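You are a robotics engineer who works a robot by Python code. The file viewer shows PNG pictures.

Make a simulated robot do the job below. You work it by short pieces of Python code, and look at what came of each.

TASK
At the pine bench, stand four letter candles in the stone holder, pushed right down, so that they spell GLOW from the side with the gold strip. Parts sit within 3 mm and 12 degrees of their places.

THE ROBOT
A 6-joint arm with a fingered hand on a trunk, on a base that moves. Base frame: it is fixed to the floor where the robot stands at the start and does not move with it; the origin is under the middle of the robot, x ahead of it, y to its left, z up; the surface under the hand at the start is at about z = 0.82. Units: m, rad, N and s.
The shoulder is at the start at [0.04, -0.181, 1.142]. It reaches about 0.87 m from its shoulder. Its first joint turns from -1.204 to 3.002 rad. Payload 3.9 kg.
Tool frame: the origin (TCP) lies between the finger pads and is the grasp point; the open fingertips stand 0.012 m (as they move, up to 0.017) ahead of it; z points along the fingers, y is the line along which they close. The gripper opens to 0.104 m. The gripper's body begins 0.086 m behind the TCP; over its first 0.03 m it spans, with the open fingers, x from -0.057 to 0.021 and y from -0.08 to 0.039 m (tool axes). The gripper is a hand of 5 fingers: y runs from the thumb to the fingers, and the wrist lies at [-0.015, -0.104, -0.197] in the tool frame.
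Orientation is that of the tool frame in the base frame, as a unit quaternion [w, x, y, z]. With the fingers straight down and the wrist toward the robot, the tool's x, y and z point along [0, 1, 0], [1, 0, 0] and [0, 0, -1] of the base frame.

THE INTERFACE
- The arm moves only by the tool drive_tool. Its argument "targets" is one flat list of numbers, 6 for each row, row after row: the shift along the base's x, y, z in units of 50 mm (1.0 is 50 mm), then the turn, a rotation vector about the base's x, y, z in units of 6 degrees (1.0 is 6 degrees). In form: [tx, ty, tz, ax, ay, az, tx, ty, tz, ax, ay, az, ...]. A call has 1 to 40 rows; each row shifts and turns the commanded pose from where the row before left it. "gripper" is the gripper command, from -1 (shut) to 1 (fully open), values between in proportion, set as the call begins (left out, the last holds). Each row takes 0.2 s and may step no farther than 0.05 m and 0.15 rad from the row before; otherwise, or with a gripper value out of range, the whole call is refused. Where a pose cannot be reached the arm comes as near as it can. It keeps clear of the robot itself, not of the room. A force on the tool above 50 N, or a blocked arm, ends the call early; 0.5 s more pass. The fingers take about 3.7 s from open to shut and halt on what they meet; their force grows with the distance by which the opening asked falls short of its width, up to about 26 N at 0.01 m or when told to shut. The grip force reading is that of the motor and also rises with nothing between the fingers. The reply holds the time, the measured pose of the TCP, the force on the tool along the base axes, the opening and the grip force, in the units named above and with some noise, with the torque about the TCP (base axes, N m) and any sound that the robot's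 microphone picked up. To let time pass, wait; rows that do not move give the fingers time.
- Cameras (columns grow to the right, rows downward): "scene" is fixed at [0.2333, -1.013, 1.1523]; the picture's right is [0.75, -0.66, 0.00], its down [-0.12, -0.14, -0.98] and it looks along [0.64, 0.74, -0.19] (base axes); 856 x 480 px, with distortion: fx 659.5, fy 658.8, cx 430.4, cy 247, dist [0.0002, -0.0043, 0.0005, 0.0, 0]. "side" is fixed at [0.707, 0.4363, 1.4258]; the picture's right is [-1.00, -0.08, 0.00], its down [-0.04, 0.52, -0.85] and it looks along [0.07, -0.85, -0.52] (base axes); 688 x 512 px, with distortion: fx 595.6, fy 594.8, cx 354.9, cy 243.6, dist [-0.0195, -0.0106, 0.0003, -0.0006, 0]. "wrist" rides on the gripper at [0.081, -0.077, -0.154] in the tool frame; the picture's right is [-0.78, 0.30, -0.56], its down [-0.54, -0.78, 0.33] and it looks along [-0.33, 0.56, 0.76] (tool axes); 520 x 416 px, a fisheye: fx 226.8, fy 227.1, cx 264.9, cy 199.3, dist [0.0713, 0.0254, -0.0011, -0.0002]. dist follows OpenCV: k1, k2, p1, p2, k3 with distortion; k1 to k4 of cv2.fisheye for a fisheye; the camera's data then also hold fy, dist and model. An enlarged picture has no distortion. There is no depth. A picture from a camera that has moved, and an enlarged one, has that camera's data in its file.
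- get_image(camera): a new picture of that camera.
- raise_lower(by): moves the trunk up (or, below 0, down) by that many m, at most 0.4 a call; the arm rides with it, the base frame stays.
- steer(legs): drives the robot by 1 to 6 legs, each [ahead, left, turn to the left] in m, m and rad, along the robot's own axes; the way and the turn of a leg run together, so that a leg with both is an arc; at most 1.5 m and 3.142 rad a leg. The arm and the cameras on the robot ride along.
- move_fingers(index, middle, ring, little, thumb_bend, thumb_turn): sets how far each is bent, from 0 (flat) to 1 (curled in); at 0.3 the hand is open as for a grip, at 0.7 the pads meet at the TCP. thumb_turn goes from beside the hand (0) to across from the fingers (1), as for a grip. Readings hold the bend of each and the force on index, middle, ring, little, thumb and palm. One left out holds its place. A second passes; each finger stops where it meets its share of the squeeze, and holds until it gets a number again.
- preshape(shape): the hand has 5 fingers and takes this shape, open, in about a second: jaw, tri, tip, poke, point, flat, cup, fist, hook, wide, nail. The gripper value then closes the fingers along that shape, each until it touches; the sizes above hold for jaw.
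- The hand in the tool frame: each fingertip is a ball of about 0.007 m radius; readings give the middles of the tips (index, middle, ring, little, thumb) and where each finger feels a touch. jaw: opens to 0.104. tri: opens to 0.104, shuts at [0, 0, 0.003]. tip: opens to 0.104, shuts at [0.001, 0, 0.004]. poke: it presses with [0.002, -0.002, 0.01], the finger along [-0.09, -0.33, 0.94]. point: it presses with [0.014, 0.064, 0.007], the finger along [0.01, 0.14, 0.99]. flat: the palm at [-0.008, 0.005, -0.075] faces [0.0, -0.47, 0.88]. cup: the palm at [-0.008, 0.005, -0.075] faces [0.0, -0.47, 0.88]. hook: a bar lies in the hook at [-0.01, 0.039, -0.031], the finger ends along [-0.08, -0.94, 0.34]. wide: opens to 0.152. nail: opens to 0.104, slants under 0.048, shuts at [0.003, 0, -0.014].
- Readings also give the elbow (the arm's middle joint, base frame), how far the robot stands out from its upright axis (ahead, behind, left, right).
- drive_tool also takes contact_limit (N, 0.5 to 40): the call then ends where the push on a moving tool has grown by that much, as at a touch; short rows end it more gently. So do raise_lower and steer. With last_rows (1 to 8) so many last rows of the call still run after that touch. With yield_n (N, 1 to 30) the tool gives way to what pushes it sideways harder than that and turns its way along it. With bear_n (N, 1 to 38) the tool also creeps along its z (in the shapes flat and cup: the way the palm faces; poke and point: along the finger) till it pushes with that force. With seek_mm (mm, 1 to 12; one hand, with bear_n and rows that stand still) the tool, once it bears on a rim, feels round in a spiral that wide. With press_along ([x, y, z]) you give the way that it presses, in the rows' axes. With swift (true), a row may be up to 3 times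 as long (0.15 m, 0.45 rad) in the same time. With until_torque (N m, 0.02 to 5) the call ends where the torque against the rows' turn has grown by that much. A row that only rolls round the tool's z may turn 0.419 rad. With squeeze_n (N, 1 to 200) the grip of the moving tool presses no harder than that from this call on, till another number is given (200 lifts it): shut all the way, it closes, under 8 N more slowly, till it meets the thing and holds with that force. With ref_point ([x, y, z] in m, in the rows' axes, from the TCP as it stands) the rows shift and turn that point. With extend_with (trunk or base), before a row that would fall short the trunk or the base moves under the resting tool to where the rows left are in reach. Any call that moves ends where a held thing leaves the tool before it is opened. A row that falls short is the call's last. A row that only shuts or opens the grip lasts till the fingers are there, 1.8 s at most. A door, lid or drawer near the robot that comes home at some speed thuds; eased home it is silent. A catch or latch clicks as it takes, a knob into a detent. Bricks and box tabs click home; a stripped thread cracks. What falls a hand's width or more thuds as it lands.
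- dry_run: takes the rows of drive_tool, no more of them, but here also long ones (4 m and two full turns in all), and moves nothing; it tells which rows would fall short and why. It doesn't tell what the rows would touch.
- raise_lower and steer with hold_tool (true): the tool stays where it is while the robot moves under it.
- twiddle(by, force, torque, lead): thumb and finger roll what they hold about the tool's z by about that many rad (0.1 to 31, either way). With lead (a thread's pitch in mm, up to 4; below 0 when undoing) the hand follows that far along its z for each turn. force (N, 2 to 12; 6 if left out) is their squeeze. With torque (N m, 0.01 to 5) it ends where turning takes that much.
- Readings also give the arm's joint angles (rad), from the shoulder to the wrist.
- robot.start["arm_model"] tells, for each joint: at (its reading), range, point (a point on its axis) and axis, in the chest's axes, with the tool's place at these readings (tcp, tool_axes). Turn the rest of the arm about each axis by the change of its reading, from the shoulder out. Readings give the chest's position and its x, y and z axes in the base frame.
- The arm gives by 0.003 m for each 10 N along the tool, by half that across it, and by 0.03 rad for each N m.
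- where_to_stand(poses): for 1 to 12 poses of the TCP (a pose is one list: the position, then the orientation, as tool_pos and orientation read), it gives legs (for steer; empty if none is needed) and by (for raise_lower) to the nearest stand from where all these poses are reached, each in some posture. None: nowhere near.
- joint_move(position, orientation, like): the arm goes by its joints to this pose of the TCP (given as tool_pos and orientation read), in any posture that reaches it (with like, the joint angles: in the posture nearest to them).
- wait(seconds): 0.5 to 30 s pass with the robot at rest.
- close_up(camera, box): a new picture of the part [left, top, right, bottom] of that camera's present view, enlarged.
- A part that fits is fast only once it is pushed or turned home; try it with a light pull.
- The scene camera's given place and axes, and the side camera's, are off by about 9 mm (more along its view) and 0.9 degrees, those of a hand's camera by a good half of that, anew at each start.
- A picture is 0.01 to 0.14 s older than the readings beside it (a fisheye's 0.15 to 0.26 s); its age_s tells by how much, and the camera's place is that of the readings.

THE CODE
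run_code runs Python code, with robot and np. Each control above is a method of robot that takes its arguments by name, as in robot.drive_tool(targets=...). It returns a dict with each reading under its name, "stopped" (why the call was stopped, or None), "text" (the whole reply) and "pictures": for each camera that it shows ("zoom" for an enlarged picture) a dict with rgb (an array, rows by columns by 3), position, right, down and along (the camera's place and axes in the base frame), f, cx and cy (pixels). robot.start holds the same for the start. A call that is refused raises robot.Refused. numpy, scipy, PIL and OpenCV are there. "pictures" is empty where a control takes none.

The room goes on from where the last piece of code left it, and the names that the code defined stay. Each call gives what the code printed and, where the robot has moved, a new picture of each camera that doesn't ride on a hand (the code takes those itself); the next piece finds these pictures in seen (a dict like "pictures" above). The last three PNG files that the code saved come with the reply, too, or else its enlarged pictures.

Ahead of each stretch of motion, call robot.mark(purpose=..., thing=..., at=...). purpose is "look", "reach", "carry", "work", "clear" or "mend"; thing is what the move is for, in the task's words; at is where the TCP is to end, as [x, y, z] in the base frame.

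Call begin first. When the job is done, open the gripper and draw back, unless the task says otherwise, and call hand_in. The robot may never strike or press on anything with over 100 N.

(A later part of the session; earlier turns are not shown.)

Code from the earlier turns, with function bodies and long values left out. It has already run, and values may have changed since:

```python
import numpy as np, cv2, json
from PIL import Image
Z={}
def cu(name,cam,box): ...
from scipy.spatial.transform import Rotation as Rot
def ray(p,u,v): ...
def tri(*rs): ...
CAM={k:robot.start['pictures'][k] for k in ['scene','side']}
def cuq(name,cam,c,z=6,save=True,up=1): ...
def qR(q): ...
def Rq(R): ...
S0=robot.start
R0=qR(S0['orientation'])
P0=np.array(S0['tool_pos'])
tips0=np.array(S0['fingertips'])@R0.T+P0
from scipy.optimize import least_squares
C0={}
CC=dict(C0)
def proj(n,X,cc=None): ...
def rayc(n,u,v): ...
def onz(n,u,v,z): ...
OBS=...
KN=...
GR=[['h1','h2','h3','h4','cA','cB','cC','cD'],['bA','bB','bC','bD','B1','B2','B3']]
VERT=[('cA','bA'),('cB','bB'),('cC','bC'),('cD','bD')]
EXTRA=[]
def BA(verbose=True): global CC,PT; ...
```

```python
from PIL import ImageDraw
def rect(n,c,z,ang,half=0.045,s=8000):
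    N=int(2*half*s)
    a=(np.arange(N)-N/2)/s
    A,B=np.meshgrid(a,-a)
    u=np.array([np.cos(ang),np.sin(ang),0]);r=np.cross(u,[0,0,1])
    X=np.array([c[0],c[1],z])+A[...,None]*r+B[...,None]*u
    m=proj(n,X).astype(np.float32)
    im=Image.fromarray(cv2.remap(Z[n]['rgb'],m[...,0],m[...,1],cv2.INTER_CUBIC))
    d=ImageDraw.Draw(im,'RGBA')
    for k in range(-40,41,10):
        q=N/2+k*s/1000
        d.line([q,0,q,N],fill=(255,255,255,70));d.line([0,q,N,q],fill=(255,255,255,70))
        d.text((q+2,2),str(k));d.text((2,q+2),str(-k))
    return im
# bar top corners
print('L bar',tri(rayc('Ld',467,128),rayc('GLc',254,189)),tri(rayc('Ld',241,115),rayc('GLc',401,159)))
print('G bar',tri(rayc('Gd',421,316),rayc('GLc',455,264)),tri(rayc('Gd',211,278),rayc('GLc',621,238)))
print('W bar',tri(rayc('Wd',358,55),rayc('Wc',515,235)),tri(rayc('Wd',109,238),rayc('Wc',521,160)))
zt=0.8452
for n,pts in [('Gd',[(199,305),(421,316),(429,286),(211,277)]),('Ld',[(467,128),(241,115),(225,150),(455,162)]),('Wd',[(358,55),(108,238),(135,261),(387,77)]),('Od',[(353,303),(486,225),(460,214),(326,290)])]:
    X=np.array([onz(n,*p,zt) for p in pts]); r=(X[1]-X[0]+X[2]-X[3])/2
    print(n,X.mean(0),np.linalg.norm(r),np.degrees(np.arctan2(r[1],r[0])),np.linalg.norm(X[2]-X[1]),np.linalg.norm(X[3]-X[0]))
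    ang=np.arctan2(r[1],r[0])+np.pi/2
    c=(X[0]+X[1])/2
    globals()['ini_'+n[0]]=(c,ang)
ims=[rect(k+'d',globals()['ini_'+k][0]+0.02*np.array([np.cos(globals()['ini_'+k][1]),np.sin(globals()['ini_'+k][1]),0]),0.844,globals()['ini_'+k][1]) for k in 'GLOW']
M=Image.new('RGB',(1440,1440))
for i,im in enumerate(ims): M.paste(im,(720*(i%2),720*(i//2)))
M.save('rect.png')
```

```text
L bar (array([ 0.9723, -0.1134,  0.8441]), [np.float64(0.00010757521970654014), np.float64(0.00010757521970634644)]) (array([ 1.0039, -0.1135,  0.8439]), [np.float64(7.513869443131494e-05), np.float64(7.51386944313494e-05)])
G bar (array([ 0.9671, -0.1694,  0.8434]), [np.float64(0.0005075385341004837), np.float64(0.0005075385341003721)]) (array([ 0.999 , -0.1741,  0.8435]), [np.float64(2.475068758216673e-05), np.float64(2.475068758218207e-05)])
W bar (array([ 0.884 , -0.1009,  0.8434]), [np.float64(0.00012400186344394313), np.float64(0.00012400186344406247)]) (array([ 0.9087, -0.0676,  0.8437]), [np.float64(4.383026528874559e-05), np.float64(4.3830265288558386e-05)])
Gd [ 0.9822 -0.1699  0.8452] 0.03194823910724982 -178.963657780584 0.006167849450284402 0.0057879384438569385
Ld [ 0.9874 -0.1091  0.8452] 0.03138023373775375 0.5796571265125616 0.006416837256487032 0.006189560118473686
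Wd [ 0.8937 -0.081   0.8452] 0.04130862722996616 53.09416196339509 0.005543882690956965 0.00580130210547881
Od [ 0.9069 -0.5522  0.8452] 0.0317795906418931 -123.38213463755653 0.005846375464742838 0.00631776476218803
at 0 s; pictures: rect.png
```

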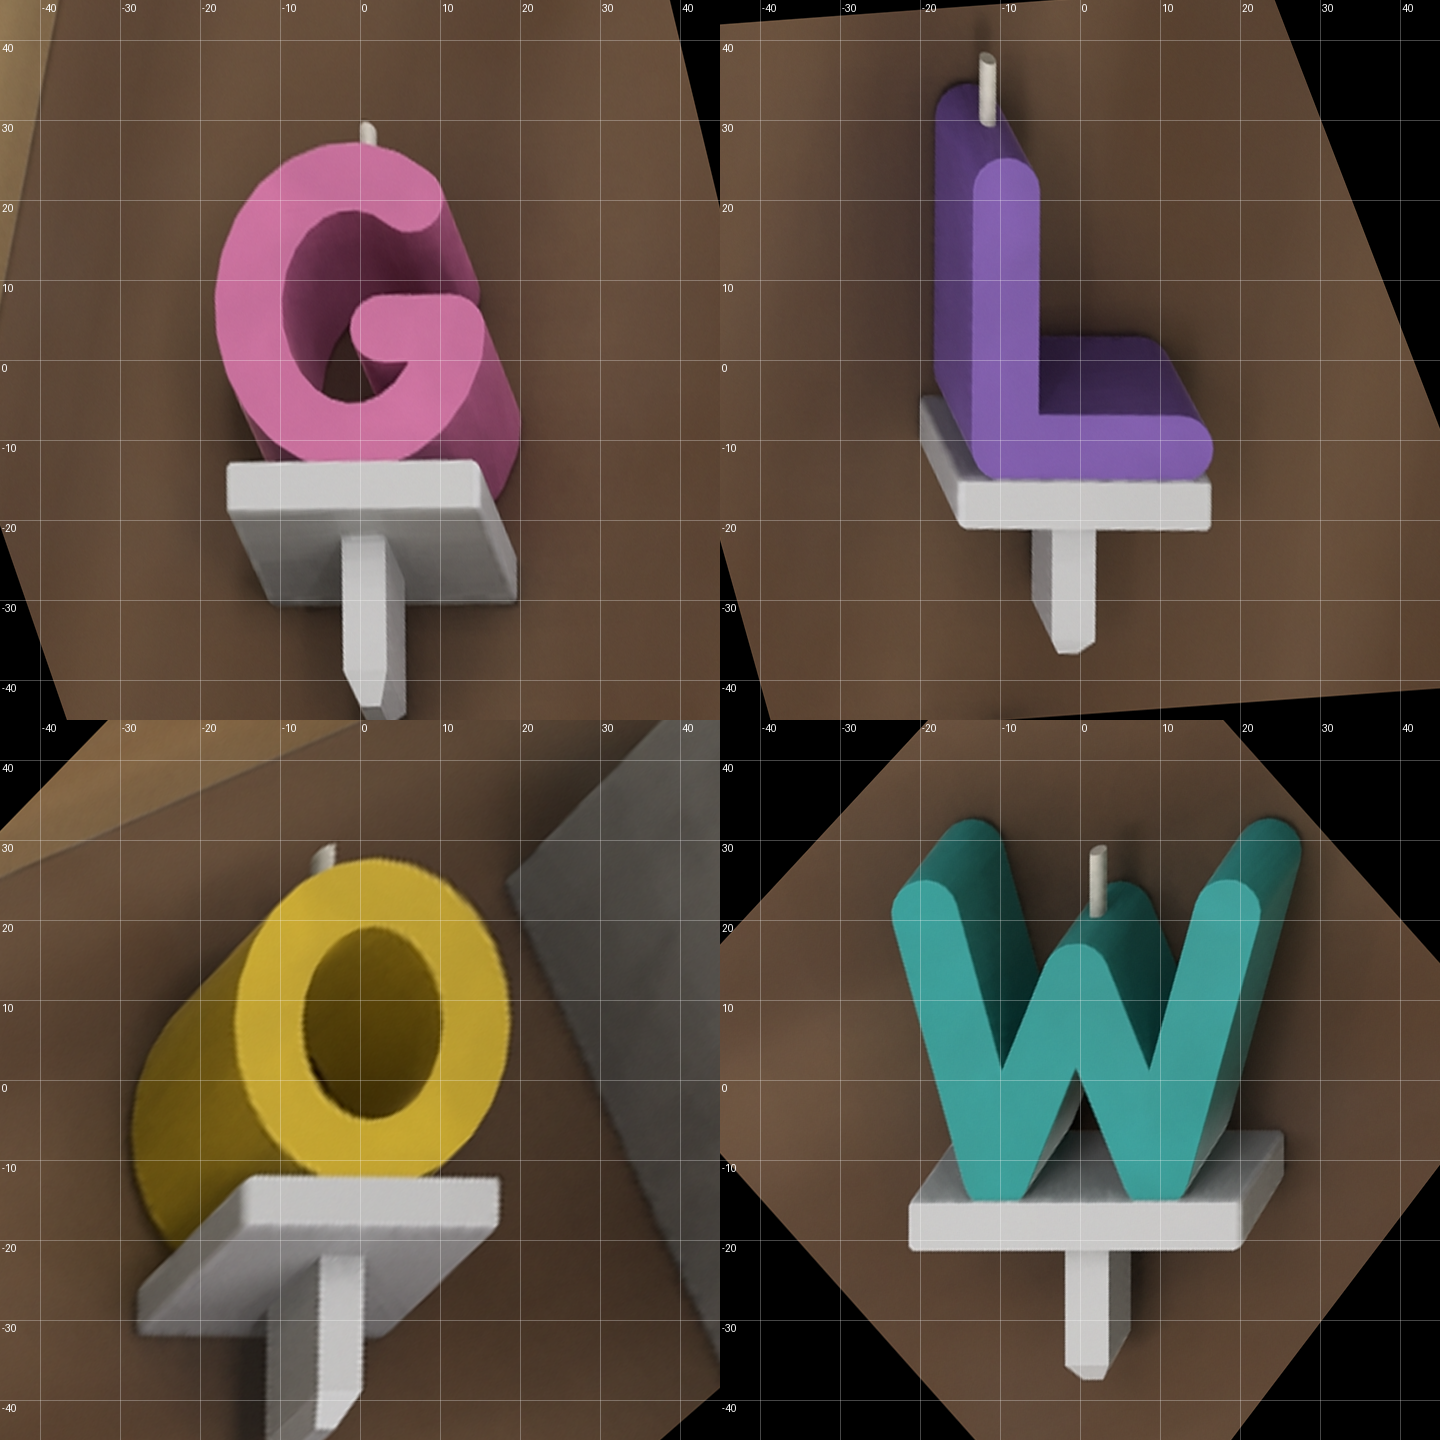

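```python
AM=S0['arm_model']
q0=np.array(AM['at']);AP=np.array(AM['point']);AX=np.array(AM['axis']);RG=np.array(AM['range'])
def fk(q):
    R=np.eye(3);t=np.zeros(3);pts=[]
    for i in range(7):
        pts.append(R@AP[i]+t)
        if i==2: continue
        Ri=Rot.from_rotvec(AX[i]/np.linalg.norm(AX[i])*(q[i]-q0[i])).as_matrix()
        t=R@(AP[i]-Ri@AP[i])+t;R=R@Ri
    return R@np.array(AM['tcp'])+t,R@np.array(AM['tool_axes']).T,np.array(pts)
Rc=np.array(S0['chest axes']).T;Pc=np.array(S0['chest position'])
p,R,pts=fk(q0);print(Rc@p+Pc,Rc@R,pts@Rc.T+Pc)
print('T2',onz('Bc1',62,260,0.8197))
for k in ['scene','side']:
    Z[k]=dict(CAM[k]);Z[k]['cam']=k
    print(k,proj(k,[0.3868,-0.2744,1.2191]),proj(k,pts@Rc.T+Pc))
print('front edge',onz('side',533,500,0.82),onz('side',527,97,0.82))
print('tray',onz('sg',170,463,0.82),onz('sg',430,486,0.82),'sign',onz('sg',98,404,0.82),onz('sg',290,412,0.82),onz('sg',365,275,0.82))
p=cuq('Wr','side',(630,70),z=3.5)
p=cuq('Wr2','scene',(110,60),z=3.5)
```

```text
[ 0.4632 -0.3512  1.0674] [[-0.0005  1.      0.0013]
 [ 1.      0.0005 -0.0024]
 [-0.0024  0.0013 -1.    ]] [[ 0.0395 -0.1109  1.1424]
 [ 0.0394 -0.1806  1.1424]
 [ 0.0815 -0.2559  1.0933]
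 [ 0.2023 -0.4319  0.9984]
 [ 0.2604 -0.4061  1.0773]
 [ 0.3586 -0.3658  1.2645]
 [ 0.3917 -0.366   1.2207]]
T2 [0.5543 0.0981 0.8197]
scene [35.0269 43.7825] [[-487.8489  123.2046]
 [-522.5669  123.6777]
 [-446.3927  195.3759]
 [-198.7445  350.9567]
 [-104.8158  218.9196]
 [  14.2305  -27.1751]
 [  65.0236   33.2976]]
side [683.6513  89.7304] [[1107.1711  229.2757]
 [1041.3816  196.2551]
 [ 923.1539  203.3939]
 [ 727.6934  202.8431]
 [ 711.3988  161.1697]
 [ 689.3185   32.3875]
 [ 652.7721   67.3177]]
front edge [ 0.5426 -0.0086  0.82  ] [ 0.3102 -1.5278  0.82  ]
tray [ 0.8535 -0.8308  0.82  ] [ 0.6253 -0.8029  0.82  ] sign [ 0.9363 -0.9558  0.82  ] [ 0.7522 -0.9513  0.82  ] [ 0.6823 -1.3515  0.82  ]
at 0 s; pictures: Wr.png, Wr2.png
```

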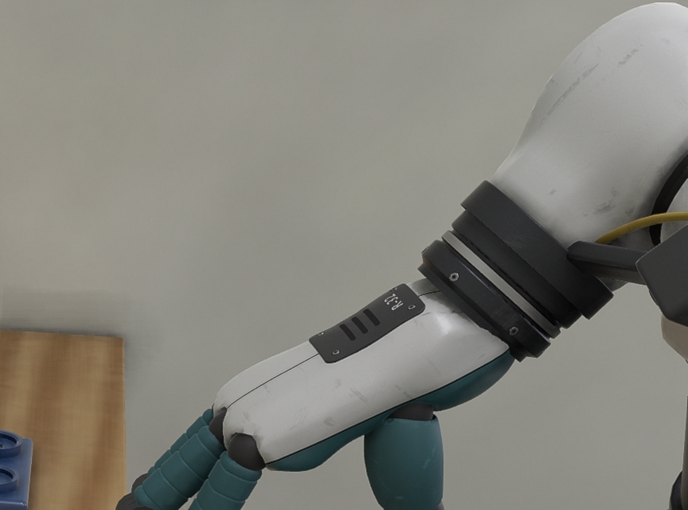

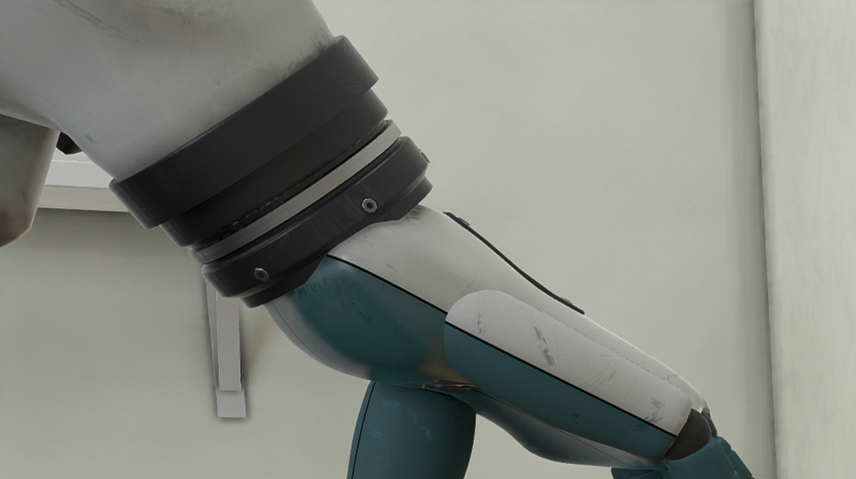

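```python
ez=np.array([0,0,1.])
def unit(v): v=np.asarray(v,float);return v/np.linalg.norm(v)
def Rz(d): return Rot.from_euler('z',d,degrees=True).as_matrix()
def Rv(ax,d): return Rot.from_rotvec(unit(ax)*np.radians(d)).as_matrix()
BARS={'G':('Gd',[(199,305),(421,316),(429,286),(211,277)]),'L':('Ld',[(467,128),(241,115),(225,150),(455,162)]),'W':('Wd',[(358,55),(108,238),(135,261),(387,77)]),'O':('Od',[(353,303),(486,225),(460,214),(326,290)])}
def update_world():
    global LET,RH,HOLE,ZB
    ZB=PT['B1'][2];LET={}
    for k,(n,pts) in BARS.items():
        X=np.array([onz(n,*p,ZB+0.0119) for p in pts]);r=unit(X[1]-X[0]+X[2]-X[3]);u=np.cross(ez,r)
        LET[k]=(X.mean(0)-0.003*u-0.0059*ez,np.array([r,u,ez]).T)
    r=PT['h4']-PT['h1'];r[2]=0;r=unit(r);RH=np.array([r,ez,np.cross(r,ez)]).T
    HOLE=dict(zip('GLOW',[PT['h%d'%i] for i in (1,2,3,4)]))
update_world()
for k in LET: print(k,LET[k][0],LET[k][1][:,0])
wv=unit((PT['B1']-PT['B2'])*[1,1,0]);tv=np.cross(ez,wv)
def grasp(phi,a):
    # tool axes in the letter frame (r,u,n): y turned by phi from r, hand tilted by a toward the index side
    ph=np.radians(phi);a=np.radians(a)
    y=np.array([np.cos(ph),np.sin(ph),0]);x0=np.cross(y,-ez)
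    z=-(np.cos(a)*ez+np.sin(a)*x0)
    return np.array([np.cross(y,z),y,z]).T
GP={'W':([0,0.015,0.002],grasp(0,45)),'L':([-0.010,0.022,0.002],grasp(0,45)),'G':([0,0.026,0.002],grasp(-40,48)),'O':([0,0.026,0.002],grasp(0,45))}
def tp(L,g):
    R=L[1]@g[1];return L[0]+L[1]@np.array(g[0])-R@np.array([0.002,0,0.008]),R
poses={}
for k in 'WLG': poses[k+'p']=tp(LET[k],GP[k])
for k in 'WOLG': poses[k+'i']=tp((HOLE[k],RH),GP[k])
poses['O1']=tp(LET['O'],([0,0.003,0.002],grasp(180,0)))
poses['O1b']=tp(LET['O'],([-0.006,0.007,0.002],grasp(69,0)))
for k,(p,R) in poses.items():
    w=p+R@[-0.015,-0.104,-0.197];c=p+R@[0.081,-0.077,-0.154]
    print(k,p,'wrist',w,round(w@wv,3),round(w@tv,3),'cam',c,round(c@wv,3))
    print('   ',robot.where_to_stand(poses=[list(map(float,p))+Rq(R)])['text'])
print(robot.where_to_stand(poses=[list(map(float,p))+Rq(R) for p,R in poses.values()])['text'])
print(PT['T1']@wv,np.array([0.5543,0.0981,0])@wv)
```

```text
G [ 0.9829 -0.1686  0.8377] [-0.9998 -0.0181  0.    ]
L [ 0.9882 -0.1137  0.8377] [0.9999 0.0101 0.    ]
W [ 0.8966 -0.0843  0.8377] [0.6005 0.7996 0.    ]
O [ 0.9049 -0.5533  0.8377] [-0.5502 -0.835   0.    ]
Wp [ 0.8812 -0.0728  0.8467] wrist [ 0.7159 -0.0786  0.9966] 0.719 0.048 cam [ 0.7021 -0.0345  0.8984] 0.697
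    legs: [[0.15, 0.075, 0.0]]
by: -0.1
Lp [ 0.9779 -0.0875  0.8467] wrist [0.8726 0.0401 0.9966] 0.852 0.193 cam [0.8992 0.0778 0.8984] 0.872
    legs: [[0.3, 0.225, 0.0]]
by: -0.1
Gp [ 0.9804 -0.1982  0.8465] wrist [ 0.9756 -0.3696  0.9895] 1.025 -0.193 cam [ 0.9343 -0.3777  0.8894] 0.986
    legs: [[0.225, -0.15, 0.0], [0.0, 0.0, 0.524]]
by: -0.2
Wi [ 0.8931 -0.644   0.8825] wrist [ 0.7668 -0.7757  1.0112] 0.891 -0.629 cam [ 0.8089 -0.6829  1.0487] 0.916
    legs: [[0.15, -0.525, 0.0]]
by: -0.2
Oi [ 0.8358 -0.635   0.8935] wrist [ 0.7095 -0.7666  1.0222] 0.833 -0.63 cam [ 0.7517 -0.6738  1.0597] 0.858
    legs: [[0.15, -0.375, 0.0]]
by: -0.2
Li [ 0.7689 -0.6243  0.8895] wrist [ 0.6426 -0.7559  1.0182] 0.765 -0.631 cam [ 0.6848 -0.6631  1.0557] 0.791
    legs: [[0.15, -0.3, 0.0]]
by: -0.1
Gi [ 0.7247 -0.6169  0.8928] wrist [ 0.7101 -0.7594  1.0641] 0.832 -0.623 cam [ 0.7667 -0.667   1.0715] 0.872
    legs: [[0.15, -0.375, 0.0], [0.0, 0.0, 0.262]]
by: -0.1
O1 [ 0.9091 -0.5561  0.8477] wrist [ 0.8644 -0.6512  1.0447] 0.965 -0.489 cam [ 0.7991 -0.5758  1.0017] 0.888
    legs: [[0.15, -0.525, 0.0], [0.0, 0.0, 0.524]]
by: -0.2
O1b [ 0.9124 -0.5533  0.8477] wrist [ 0.8397 -0.4775  1.0447] 0.91 -0.323 cam [ 0.9334 -0.4436  1.0017] 0.997
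    legs: [[0.225, -0.15, 0.0], [0.0, 0.0, 0.262]]
by: -0.2
legs: None
by: None
1.0856364141228636 0.5284566375955716
at 0 s; pictures: scene, side
```

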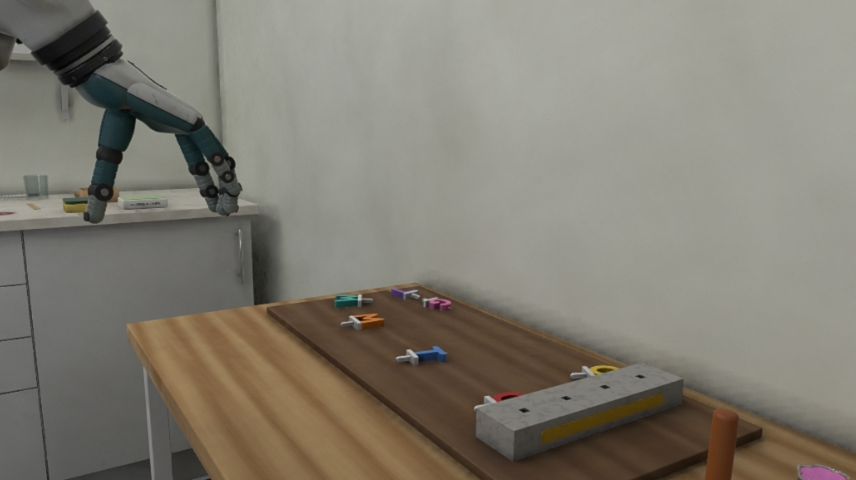

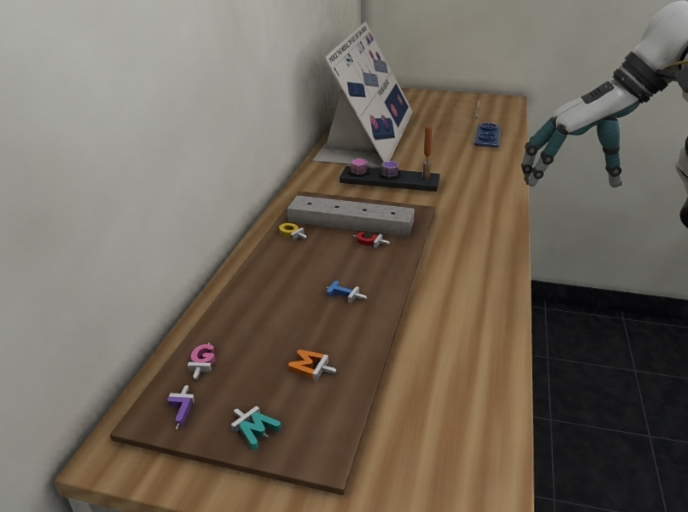

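```python
import time
def row(p0,R0,p1,R1):
    return list(map(float,np.r_[(p1-p0)/0.05,np.degrees(Rot.from_matrix(R1@R0.T).as_rotvec())/6]))
WR=np.array([-0.015,-0.104,-0.197])
for x in [0.6,0.64,0.66,0.68,0.7,0.74,0.78,0.82,0.86,0.9]:
    t0=time.time()
    p=np.array([x,-0.18,1.0])-R0@WR
    r=robot.dry_run(targets=row(P0,R0,p,R0))
    print(x,r['text'],round(time.time()-t0,2))
print(r.keys())
```

```text
0.6 would fall short: row 1 (row 1: joint 5 at its end (1 is at the shoulder); short by 0.392 m and 0.0 rad; another posture of the arm reaches the last pose; with extend_with the robot looks for a place from which the rows are in reach)
fingertips at the last pose, as now bent (base frame): [[0.761, -0.157, 0.802], [0.762, -0.174, 0.801], [0.762, -0.191, 0.805], [0.76, -0.206, 0.824], [0.644, -0.163, 0.803]] 0.2
0.64 would fall short: row 1 (row 1: joint 5 at its end (1 is at the shoulder); short by 0.416 m and 0.0 rad; another posture of the arm reaches the last pose; with extend_with the robot looks for a place from which the rows are in reach)
fingertips at the last pose, as now bent (base frame): [[0.801, -0.157, 0.802], [0.802, -0.174, 0.801], [0.802, -0.191, 0.805], [0.8, -0.206, 0.824], [0.684, -0.163, 0.803]] 0.18
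0.66 would fall short: row 1 (row 1: joint 5 at its end (1 is at the shoulder); short by 0.429 m and 0.0 rad; another posture of the arm reaches the last pose; with extend_with the robot looks for a place from which the rows are in reach)
fingertips at the last pose, as now bent (base frame): [[0.821, -0.157, 0.802], [0.822, -0.174, 0.801], [0.822, -0.191, 0.805], [0.82, -0.206, 0.824], [0.704, -0.163, 0.803]] 0.17
0.68 would fall short: row 1 (row 1: joint 5 at its end (1 is at the shoulder); short by 0.444 m and 0.0 rad; the last pose is in reach with the trunk moved by -0.15 m; with extend_with the robot looks for a place from which the rows are in reach)
fingertips at the last pose, as now bent (base frame): [[0.841, -0.157, 0.802], [0.842, -0.174, 0.801], [0.842, -0.191, 0.805], [0.84, -0.206, 0.824], [0.724, -0.163, 0.803]] 0.19
0.7 would fall short: row 1 (row 1: joint 5 at its end (1 is at the shoulder); short by 0.458 m and 0.0 rad; the last pose is in reach with the trunk moved by -0.2 m; with extend_with the robot looks for a place from which the rows are in reach)
fingertips at the last pose, as now bent (base frame): [[0.861, -0.157, 0.802], [0.862, -0.174, 0.801], [0.862, -0.191, 0.805], [0.86, -0.206, 0.824], [0.744, -0.163, 0.803]] 0.26
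0.74 would fall short: row 1 (row 1: joint 5 at its end (1 is at the shoulder); short by 0.487 m and 0.017 rad; the last pose is in reach with the trunk moved by -0.2 m; with extend_with the robot looks for a place from which the rows are in reach)
fingertips at the last pose, as now bent (base frame): [[0.901, -0.157, 0.802], [0.902, -0.174, 0.801], [0.902, -0.191, 0.805], [0.9, -0.206, 0.824], [0.784, -0.163, 0.803]] 0.32
0.78 would fall short: row 1 (row 1: joint 5 at its end (1 is at the shoulder); short by 0.518 m and 0.017 rad; no clear posture reaches the last pose from here; it does with the base 0.1 m ahead and 0.0 to the left and the trunk moved by -0.15; with extend_with the robot looks for a place from which the rows are in reach)
fingertips at the last pose, as now bent (base frame): [[0.941, -0.157, 0.802], [0.942, -0.174, 0.801], [0.942, -0.191, 0.805], [0.94, -0.206, 0.824], [0.824, -0.163, 0.803]] 0.44
0.82 would fall short: row 1 (row 1: joint 5 at its end (1 is at the shoulder); short by 0.551 m and 0.017 rad; no clear posture reaches the last pose from here; it does with the base 0.2 m ahead and 0.0 to the left; with extend_with the robot looks for a place from which the rows are in reach)
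fingertips at the last pose, as now bent (base frame): [[0.981, -0.157, 0.802], [0.982, -0.174, 0.801], [0.982, -0.191, 0.805], [0.98, -0.206, 0.824], [0.864, -0.163, 0.803]] 0.57
0.86 would fall short: row 1 (row 1: joint 5 at its end (1 is at the shoulder); short by 0.589 m and 0.0 rad; no clear posture reaches the last pose from here; it does with the base 0.2 m ahead and 0.0 to the left and the trunk moved by -0.15; with extend_with the robot looks for a place from which the rows are in reach)
fingertips at the last pose, as now bent (base frame): [[1.021, -0.157, 0.802], [1.022, -0.174, 0.801], [1.022, -0.191, 0.805], [1.02, -0.206, 0.824], [0.904, -0.163, 0.803]] 0.51
0.9 would fall short: row 1 (row 1: joint 5 at its end (1 is at the shoulder); short by 0.623 m and 0.0 rad; no clear posture reaches the last pose from here; it does with the base 0.3 m ahead and 0.0 to the left; with extend_with the robot looks for a place from which the rows are in reach)
fingertips at the last pose, as now bent (base frame): [[1.061, -0.157, 0.802], [1.062, -0.174, 0.801], [1.062, -0.191, 0.805], [1.06, -0.206, 0.824], [0.944, -0.163, 0.803]] 0.66
dict_keys(['stopped', 'text', 'would fall short', 'fingertips at the last pose, as now bent (base frame)', 'pictures'])
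at 0 s; pictures: scene, side
```

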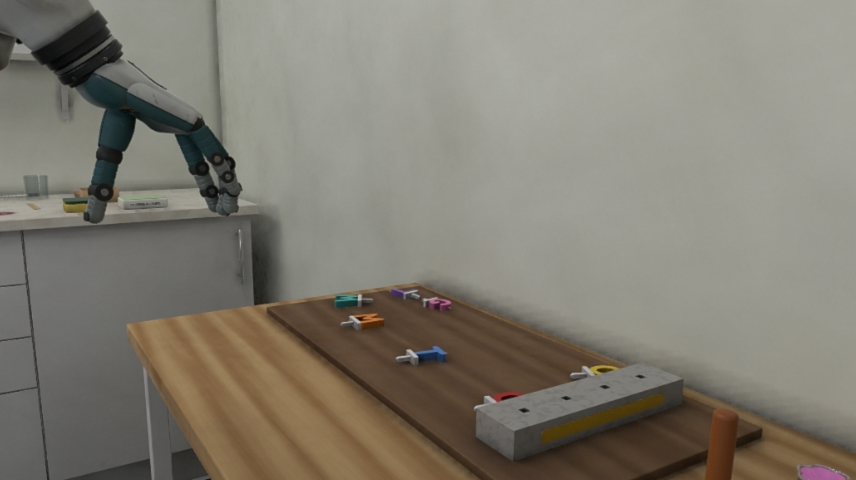

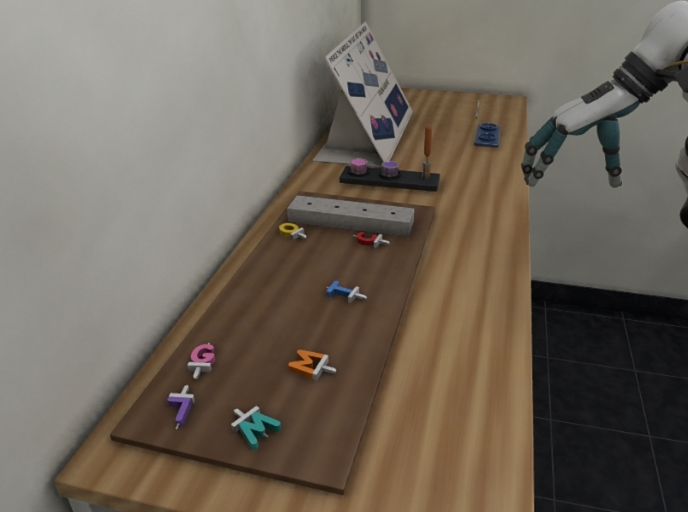

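```python
import re
for z in [1.1,1.0,0.9]:
    out=[]
    for x in np.arange(0.62,0.83,0.01):
        p=np.array([x,-0.18,z])-R0@WR
        t=robot.dry_run(targets=row(P0,R0,p,R0))['text']
        m=re.search(r'in reach with the trunk moved by (-?[\d.]+)',t)
        out.append('%.2f:%s'%(x,'0' if 'another posture' in t else m.group(1) if m else 'X'))
    print(z,' '.join(out))
IDX=[0,1,3,4,5,6]
def ik(p,R,Pc,Rc,qi):
    pl=Rc.T@(p-Pc);Rl=Rc.T@R;q=np.array(qi,float)
    for it in range(60):
        Rr=np.eye(3);t=np.zeros(3);P=[];A=[]
        for i in IDX:
            P.append(Rr@AP[i]+t);A.append(Rr@AX[i])
            Ri=cv2.Rodrigues(AX[i]*(q[i]-q0[i]))[0];t=Rr@(AP[i]-Ri@AP[i])+t;Rr=Rr@Ri
        pt=Rr@TCP0+t;Rt=Rr@TAX0
        e=np.r_[pl-pt,0.2*cv2.Rodrigues(Rl@Rt.T)[0].ravel()]
        if np.linalg.norm(e)<1e-4: return q,True
        A=np.array(A);J=np.r_[np.cross(A,pt-np.array(P)).T,0.2*A.T]
        dq=J.T@np.linalg.solve(J@J.T+1e-4*np.eye(6),e)
        q[IDX]+=dq*min(1,0.4/np.abs(dq).max())
    return q,False
TCP0=np.array(AM['tcp']);TAX0=np.array(AM['tool_axes']).T
def allik(p,R,Pc,Rc,n=25):
    rs=np.random.RandomState(0);sol=[]
    for i in range(n):
        q,ok=ik(p,R,Pc,Rc,RG[:,0]+rs.rand(7)*(RG[:,1]-RG[:,0]))
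        q=(q+np.pi)%(2*np.pi)-np.pi
        if ok and np.all(q>=RG[:,0]-1e-6) and np.all(q<=RG[:,1]+1e-6) and not any(np.abs(q-s).max()<0.05 for s in sol): sol.append(q)
    return sol
def chest(w,t,hd,dx=0,dz=0,pitch=6.5):
    b=w*wv+t*tv;Rb=Rz(hd)
    return b+Rb@[0.004+dx,-0.004,1.146+dz],Rb@Rv([0,1,0],pitch)
for k,st in [('Wp',(0.22,0.1,20)),('Lp',(0.22,0.1,20)),('Gp',(0.23,-0.1,50)),('Wi',(0.22,-0.3,20)),('Oi',(0.22,-0.3,20)),('Li',(0.22,-0.3,20)),('Gi',(0.22,-0.3,20)),('O1',(0.22,-0.3,30)),('O1b',(0.22,-0.3,20))]:
    pc,rc=chest(*st)
    print(k)
    for q in allik(*poses[k],pc,rc): print('   ',q.round(2),'elbow',rc@fk(q)[2][3]+pc)
```

```text
1.1 0.62:0 0.63:0 0.64:0 0.65:0 0.66:0 0.67:0 0.68:0 0.69:-0.05 0.70:-0.1 0.71:-0.1 0.72:-0.15 0.73:X 0.74:X 0.75:X 0.76:X 0.77:X 0.78:X 0.79:X 0.80:X 0.81:X 0.82:X
1.0 0.62:0 0.63:0 0.64:0 0.65:0 0.66:0 0.67:-0.1 0.68:-0.15 0.69:-0.15 0.70:-0.2 0.71:-0.2 0.72:-0.25 0.73:-0.15 0.74:-0.2 0.75:-0.2 0.76:-0.25 0.77:X 0.78:X 0.79:X 0.80:X 0.81:X 0.82:X
0.9 0.62:0 0.63:0 0.64:-0.1 0.65:-0.1 0.66:-0.1 0.67:-0.15 0.68:-0.15 0.69:-0.15 0.70:-0.2 0.71:-0.2 0.72:-0.2 0.73:-0.25 0.74:-0.25 0.75:-0.2 0.76:-0.25 0.77:-0.25 0.78:-0.25 0.79:X 0.80:X 0.81:X 0.82:X
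Wp
    [ 0.34  0.69  0.    1.88 -2.73  1.12  2.51] elbow [ 0.4895 -0.2663  0.9027]
    [-0.88  2.43  0.    1.92 -0.2  -0.75  1.71] elbow [ 0.6225 -0.2211  1.2556]
    [ 0.33  0.22  0.    1.97  0.02 -1.24 -0.79] elbow [ 0.4552 -0.1306  0.8351]
Lp
    [0.87 0.22 0.   1.26 2.53 1.43 3.  ] elbow [ 0.5898 -0.08    0.9297]
    [ 0.9   0.03  0.    0.95 -0.84 -1.27  0.11] elbow [ 0.5789 -0.0182  0.9307]
Gp
    [ 0.6   1.16  0.    0.73  1.95 -1.59 -2.59] elbow [ 0.6645 -0.3507  1.0419]
Wi
    [ 0.63  0.96  0.    0.75 -1.48  1.01  3.  ] elbow [ 0.4704 -0.7049  0.994 ]
    [-1.01  2.08  0.    1.2   1.11  0.61  1.91] elbow [ 0.5133 -0.7069  1.1877]
    [ 0.54  1.    0.    1.23  1.44 -0.97  0.38] elbow [ 0.4559 -0.717   0.9926]
    [-1.09  2.24  0.    0.79 -2.25 -0.79 -0.73] elbow [ 0.5447 -0.664   1.1903]
Oi
    [ 0.01  1.39  0.    1.57  1.79 -0.55  0.55] elbow [ 0.3991 -0.7882  1.0825]
    [-0.66  2.02  0.    1.24 -2.65 -0.5  -0.7 ] elbow [ 0.4813 -0.7288  1.226 ]
Li
Gi
    [ 0.14  1.31  0.    1.2  -1.27  1.36 -2.61] elbow [ 0.4054 -0.7795  1.0591]
    [-0.41  1.68  0.    1.27 -0.65  1.01 -2.83] elbow [ 0.419  -0.7843  1.1601]
    [-0.11  1.64  0.    1.6   2.15 -1.02  0.8 ] elbow [ 0.4106 -0.7885  1.1604]
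    [-0.24  1.77  0.    1.57  2.33 -0.93  0.7 ] elbow [ 0.4237 -0.7777  1.1946]
O1
    [ 0.88  0.93  0.    0.59 -1.91  1.38  1.9 ] elbow [ 0.5613 -0.6218  1.0234]
    [-1.14  2.34  0.    0.7  -2.66 -0.95 -1.51] elbow [ 0.6071 -0.562   1.1888]
    [-1.09  2.13  0.    0.93  0.46  0.82  1.37] elbow [ 0.5824 -0.6257  1.1795]
    [ 0.79  0.88  0.    1.06  1.17 -1.45 -0.82] elbow [ 0.5535 -0.6145  0.9996]
O1b
    [ 0.98  0.26  0.    0.95 -0.41 -1.54  1.07] elbow [ 0.5428 -0.4787  0.9606]
at 0 s; pictures: scene, side
```

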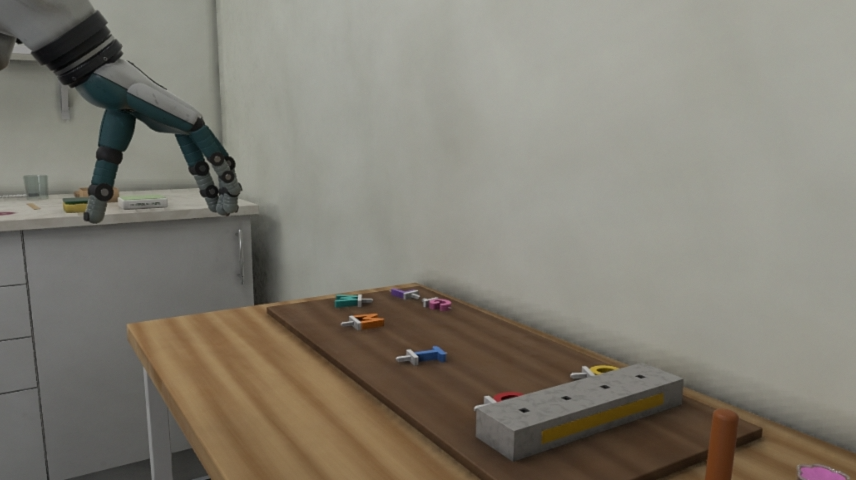

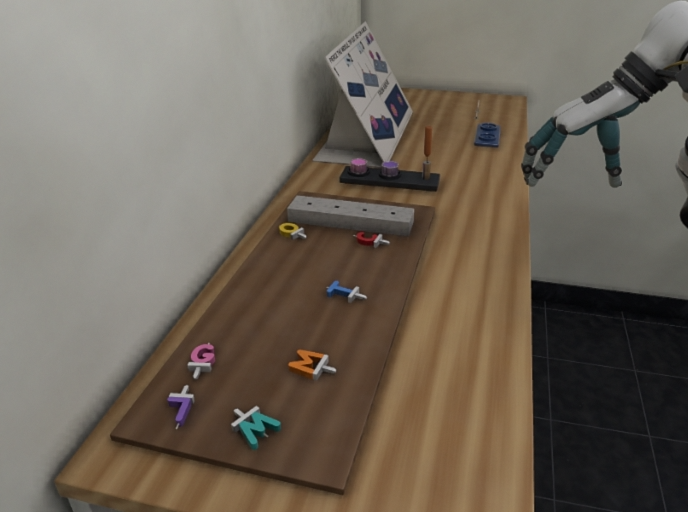

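```python
LOG=[]
def st(r,show=True):
    global S,P,RT
    S=r;P=np.array(r['tool_pos']);RT=qR(r['orientation']);LOG.append({k:v for k,v in r.items() if k!='pictures'})
    if show: print(r['text'])
    return r
robot.mark(purpose='reach',thing='letter candle L',at=list(map(float,poses['Lp'][0])))
st(robot.preshape(shape='tip'))
S1=S
p=cuq('K1c','scene',(170,165),z=3.6,up=2)
p=cuq('K1d','side',(574,145),z=5.5,up=2)
```

```text
t: 0.9
tool_pos: [0.4648, -0.3558, 1.0649]
orientation: [-0.001, 0.707, 0.707, 0.001]
contact_force: [0.1, 0.0, -0.3]
ft_torque: [-0.02, 0.04, -0.01]
grip_width: 0.1031
grip_force: 0.1
shape: tip
bend: [0.31, 0.9, 0.92, 0.92, 0.3, 0.97]
finger forces: [0.0, 0.0, 0.0, 0.1, 0.1, 0.0]
fingertips: [[0.002, 0.0574, 0.0036], [-0.0089, -0.0037, -0.0419], [-0.0257, -0.0083, -0.0503], [-0.0366, -0.0086, -0.0559], [-0.0002, -0.0593, 0.0018]]
joint angles: [0.82, 0.867, 0.0, 2.211, 1.005, -2.021, 0.529]
elbow: [0.2028, -0.435, 0.9971]
trunk travel left (down, up): [-0.251, 0.206]
robot x, y, heading: [-0.0025, 0.0014, 0.002]
stands out: [0.531, 0.284, 0.284, 0.517]
chest position: [0.0013, -0.0033, 1.1459]
chest axes: [[0.9935, 0.0004, -0.1135], [0.0, 1.0, 0.0035], [0.1135, -0.0035, 0.9935]]
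at 1 s; pictures: scene, side, K1c.png, K1d.png
```

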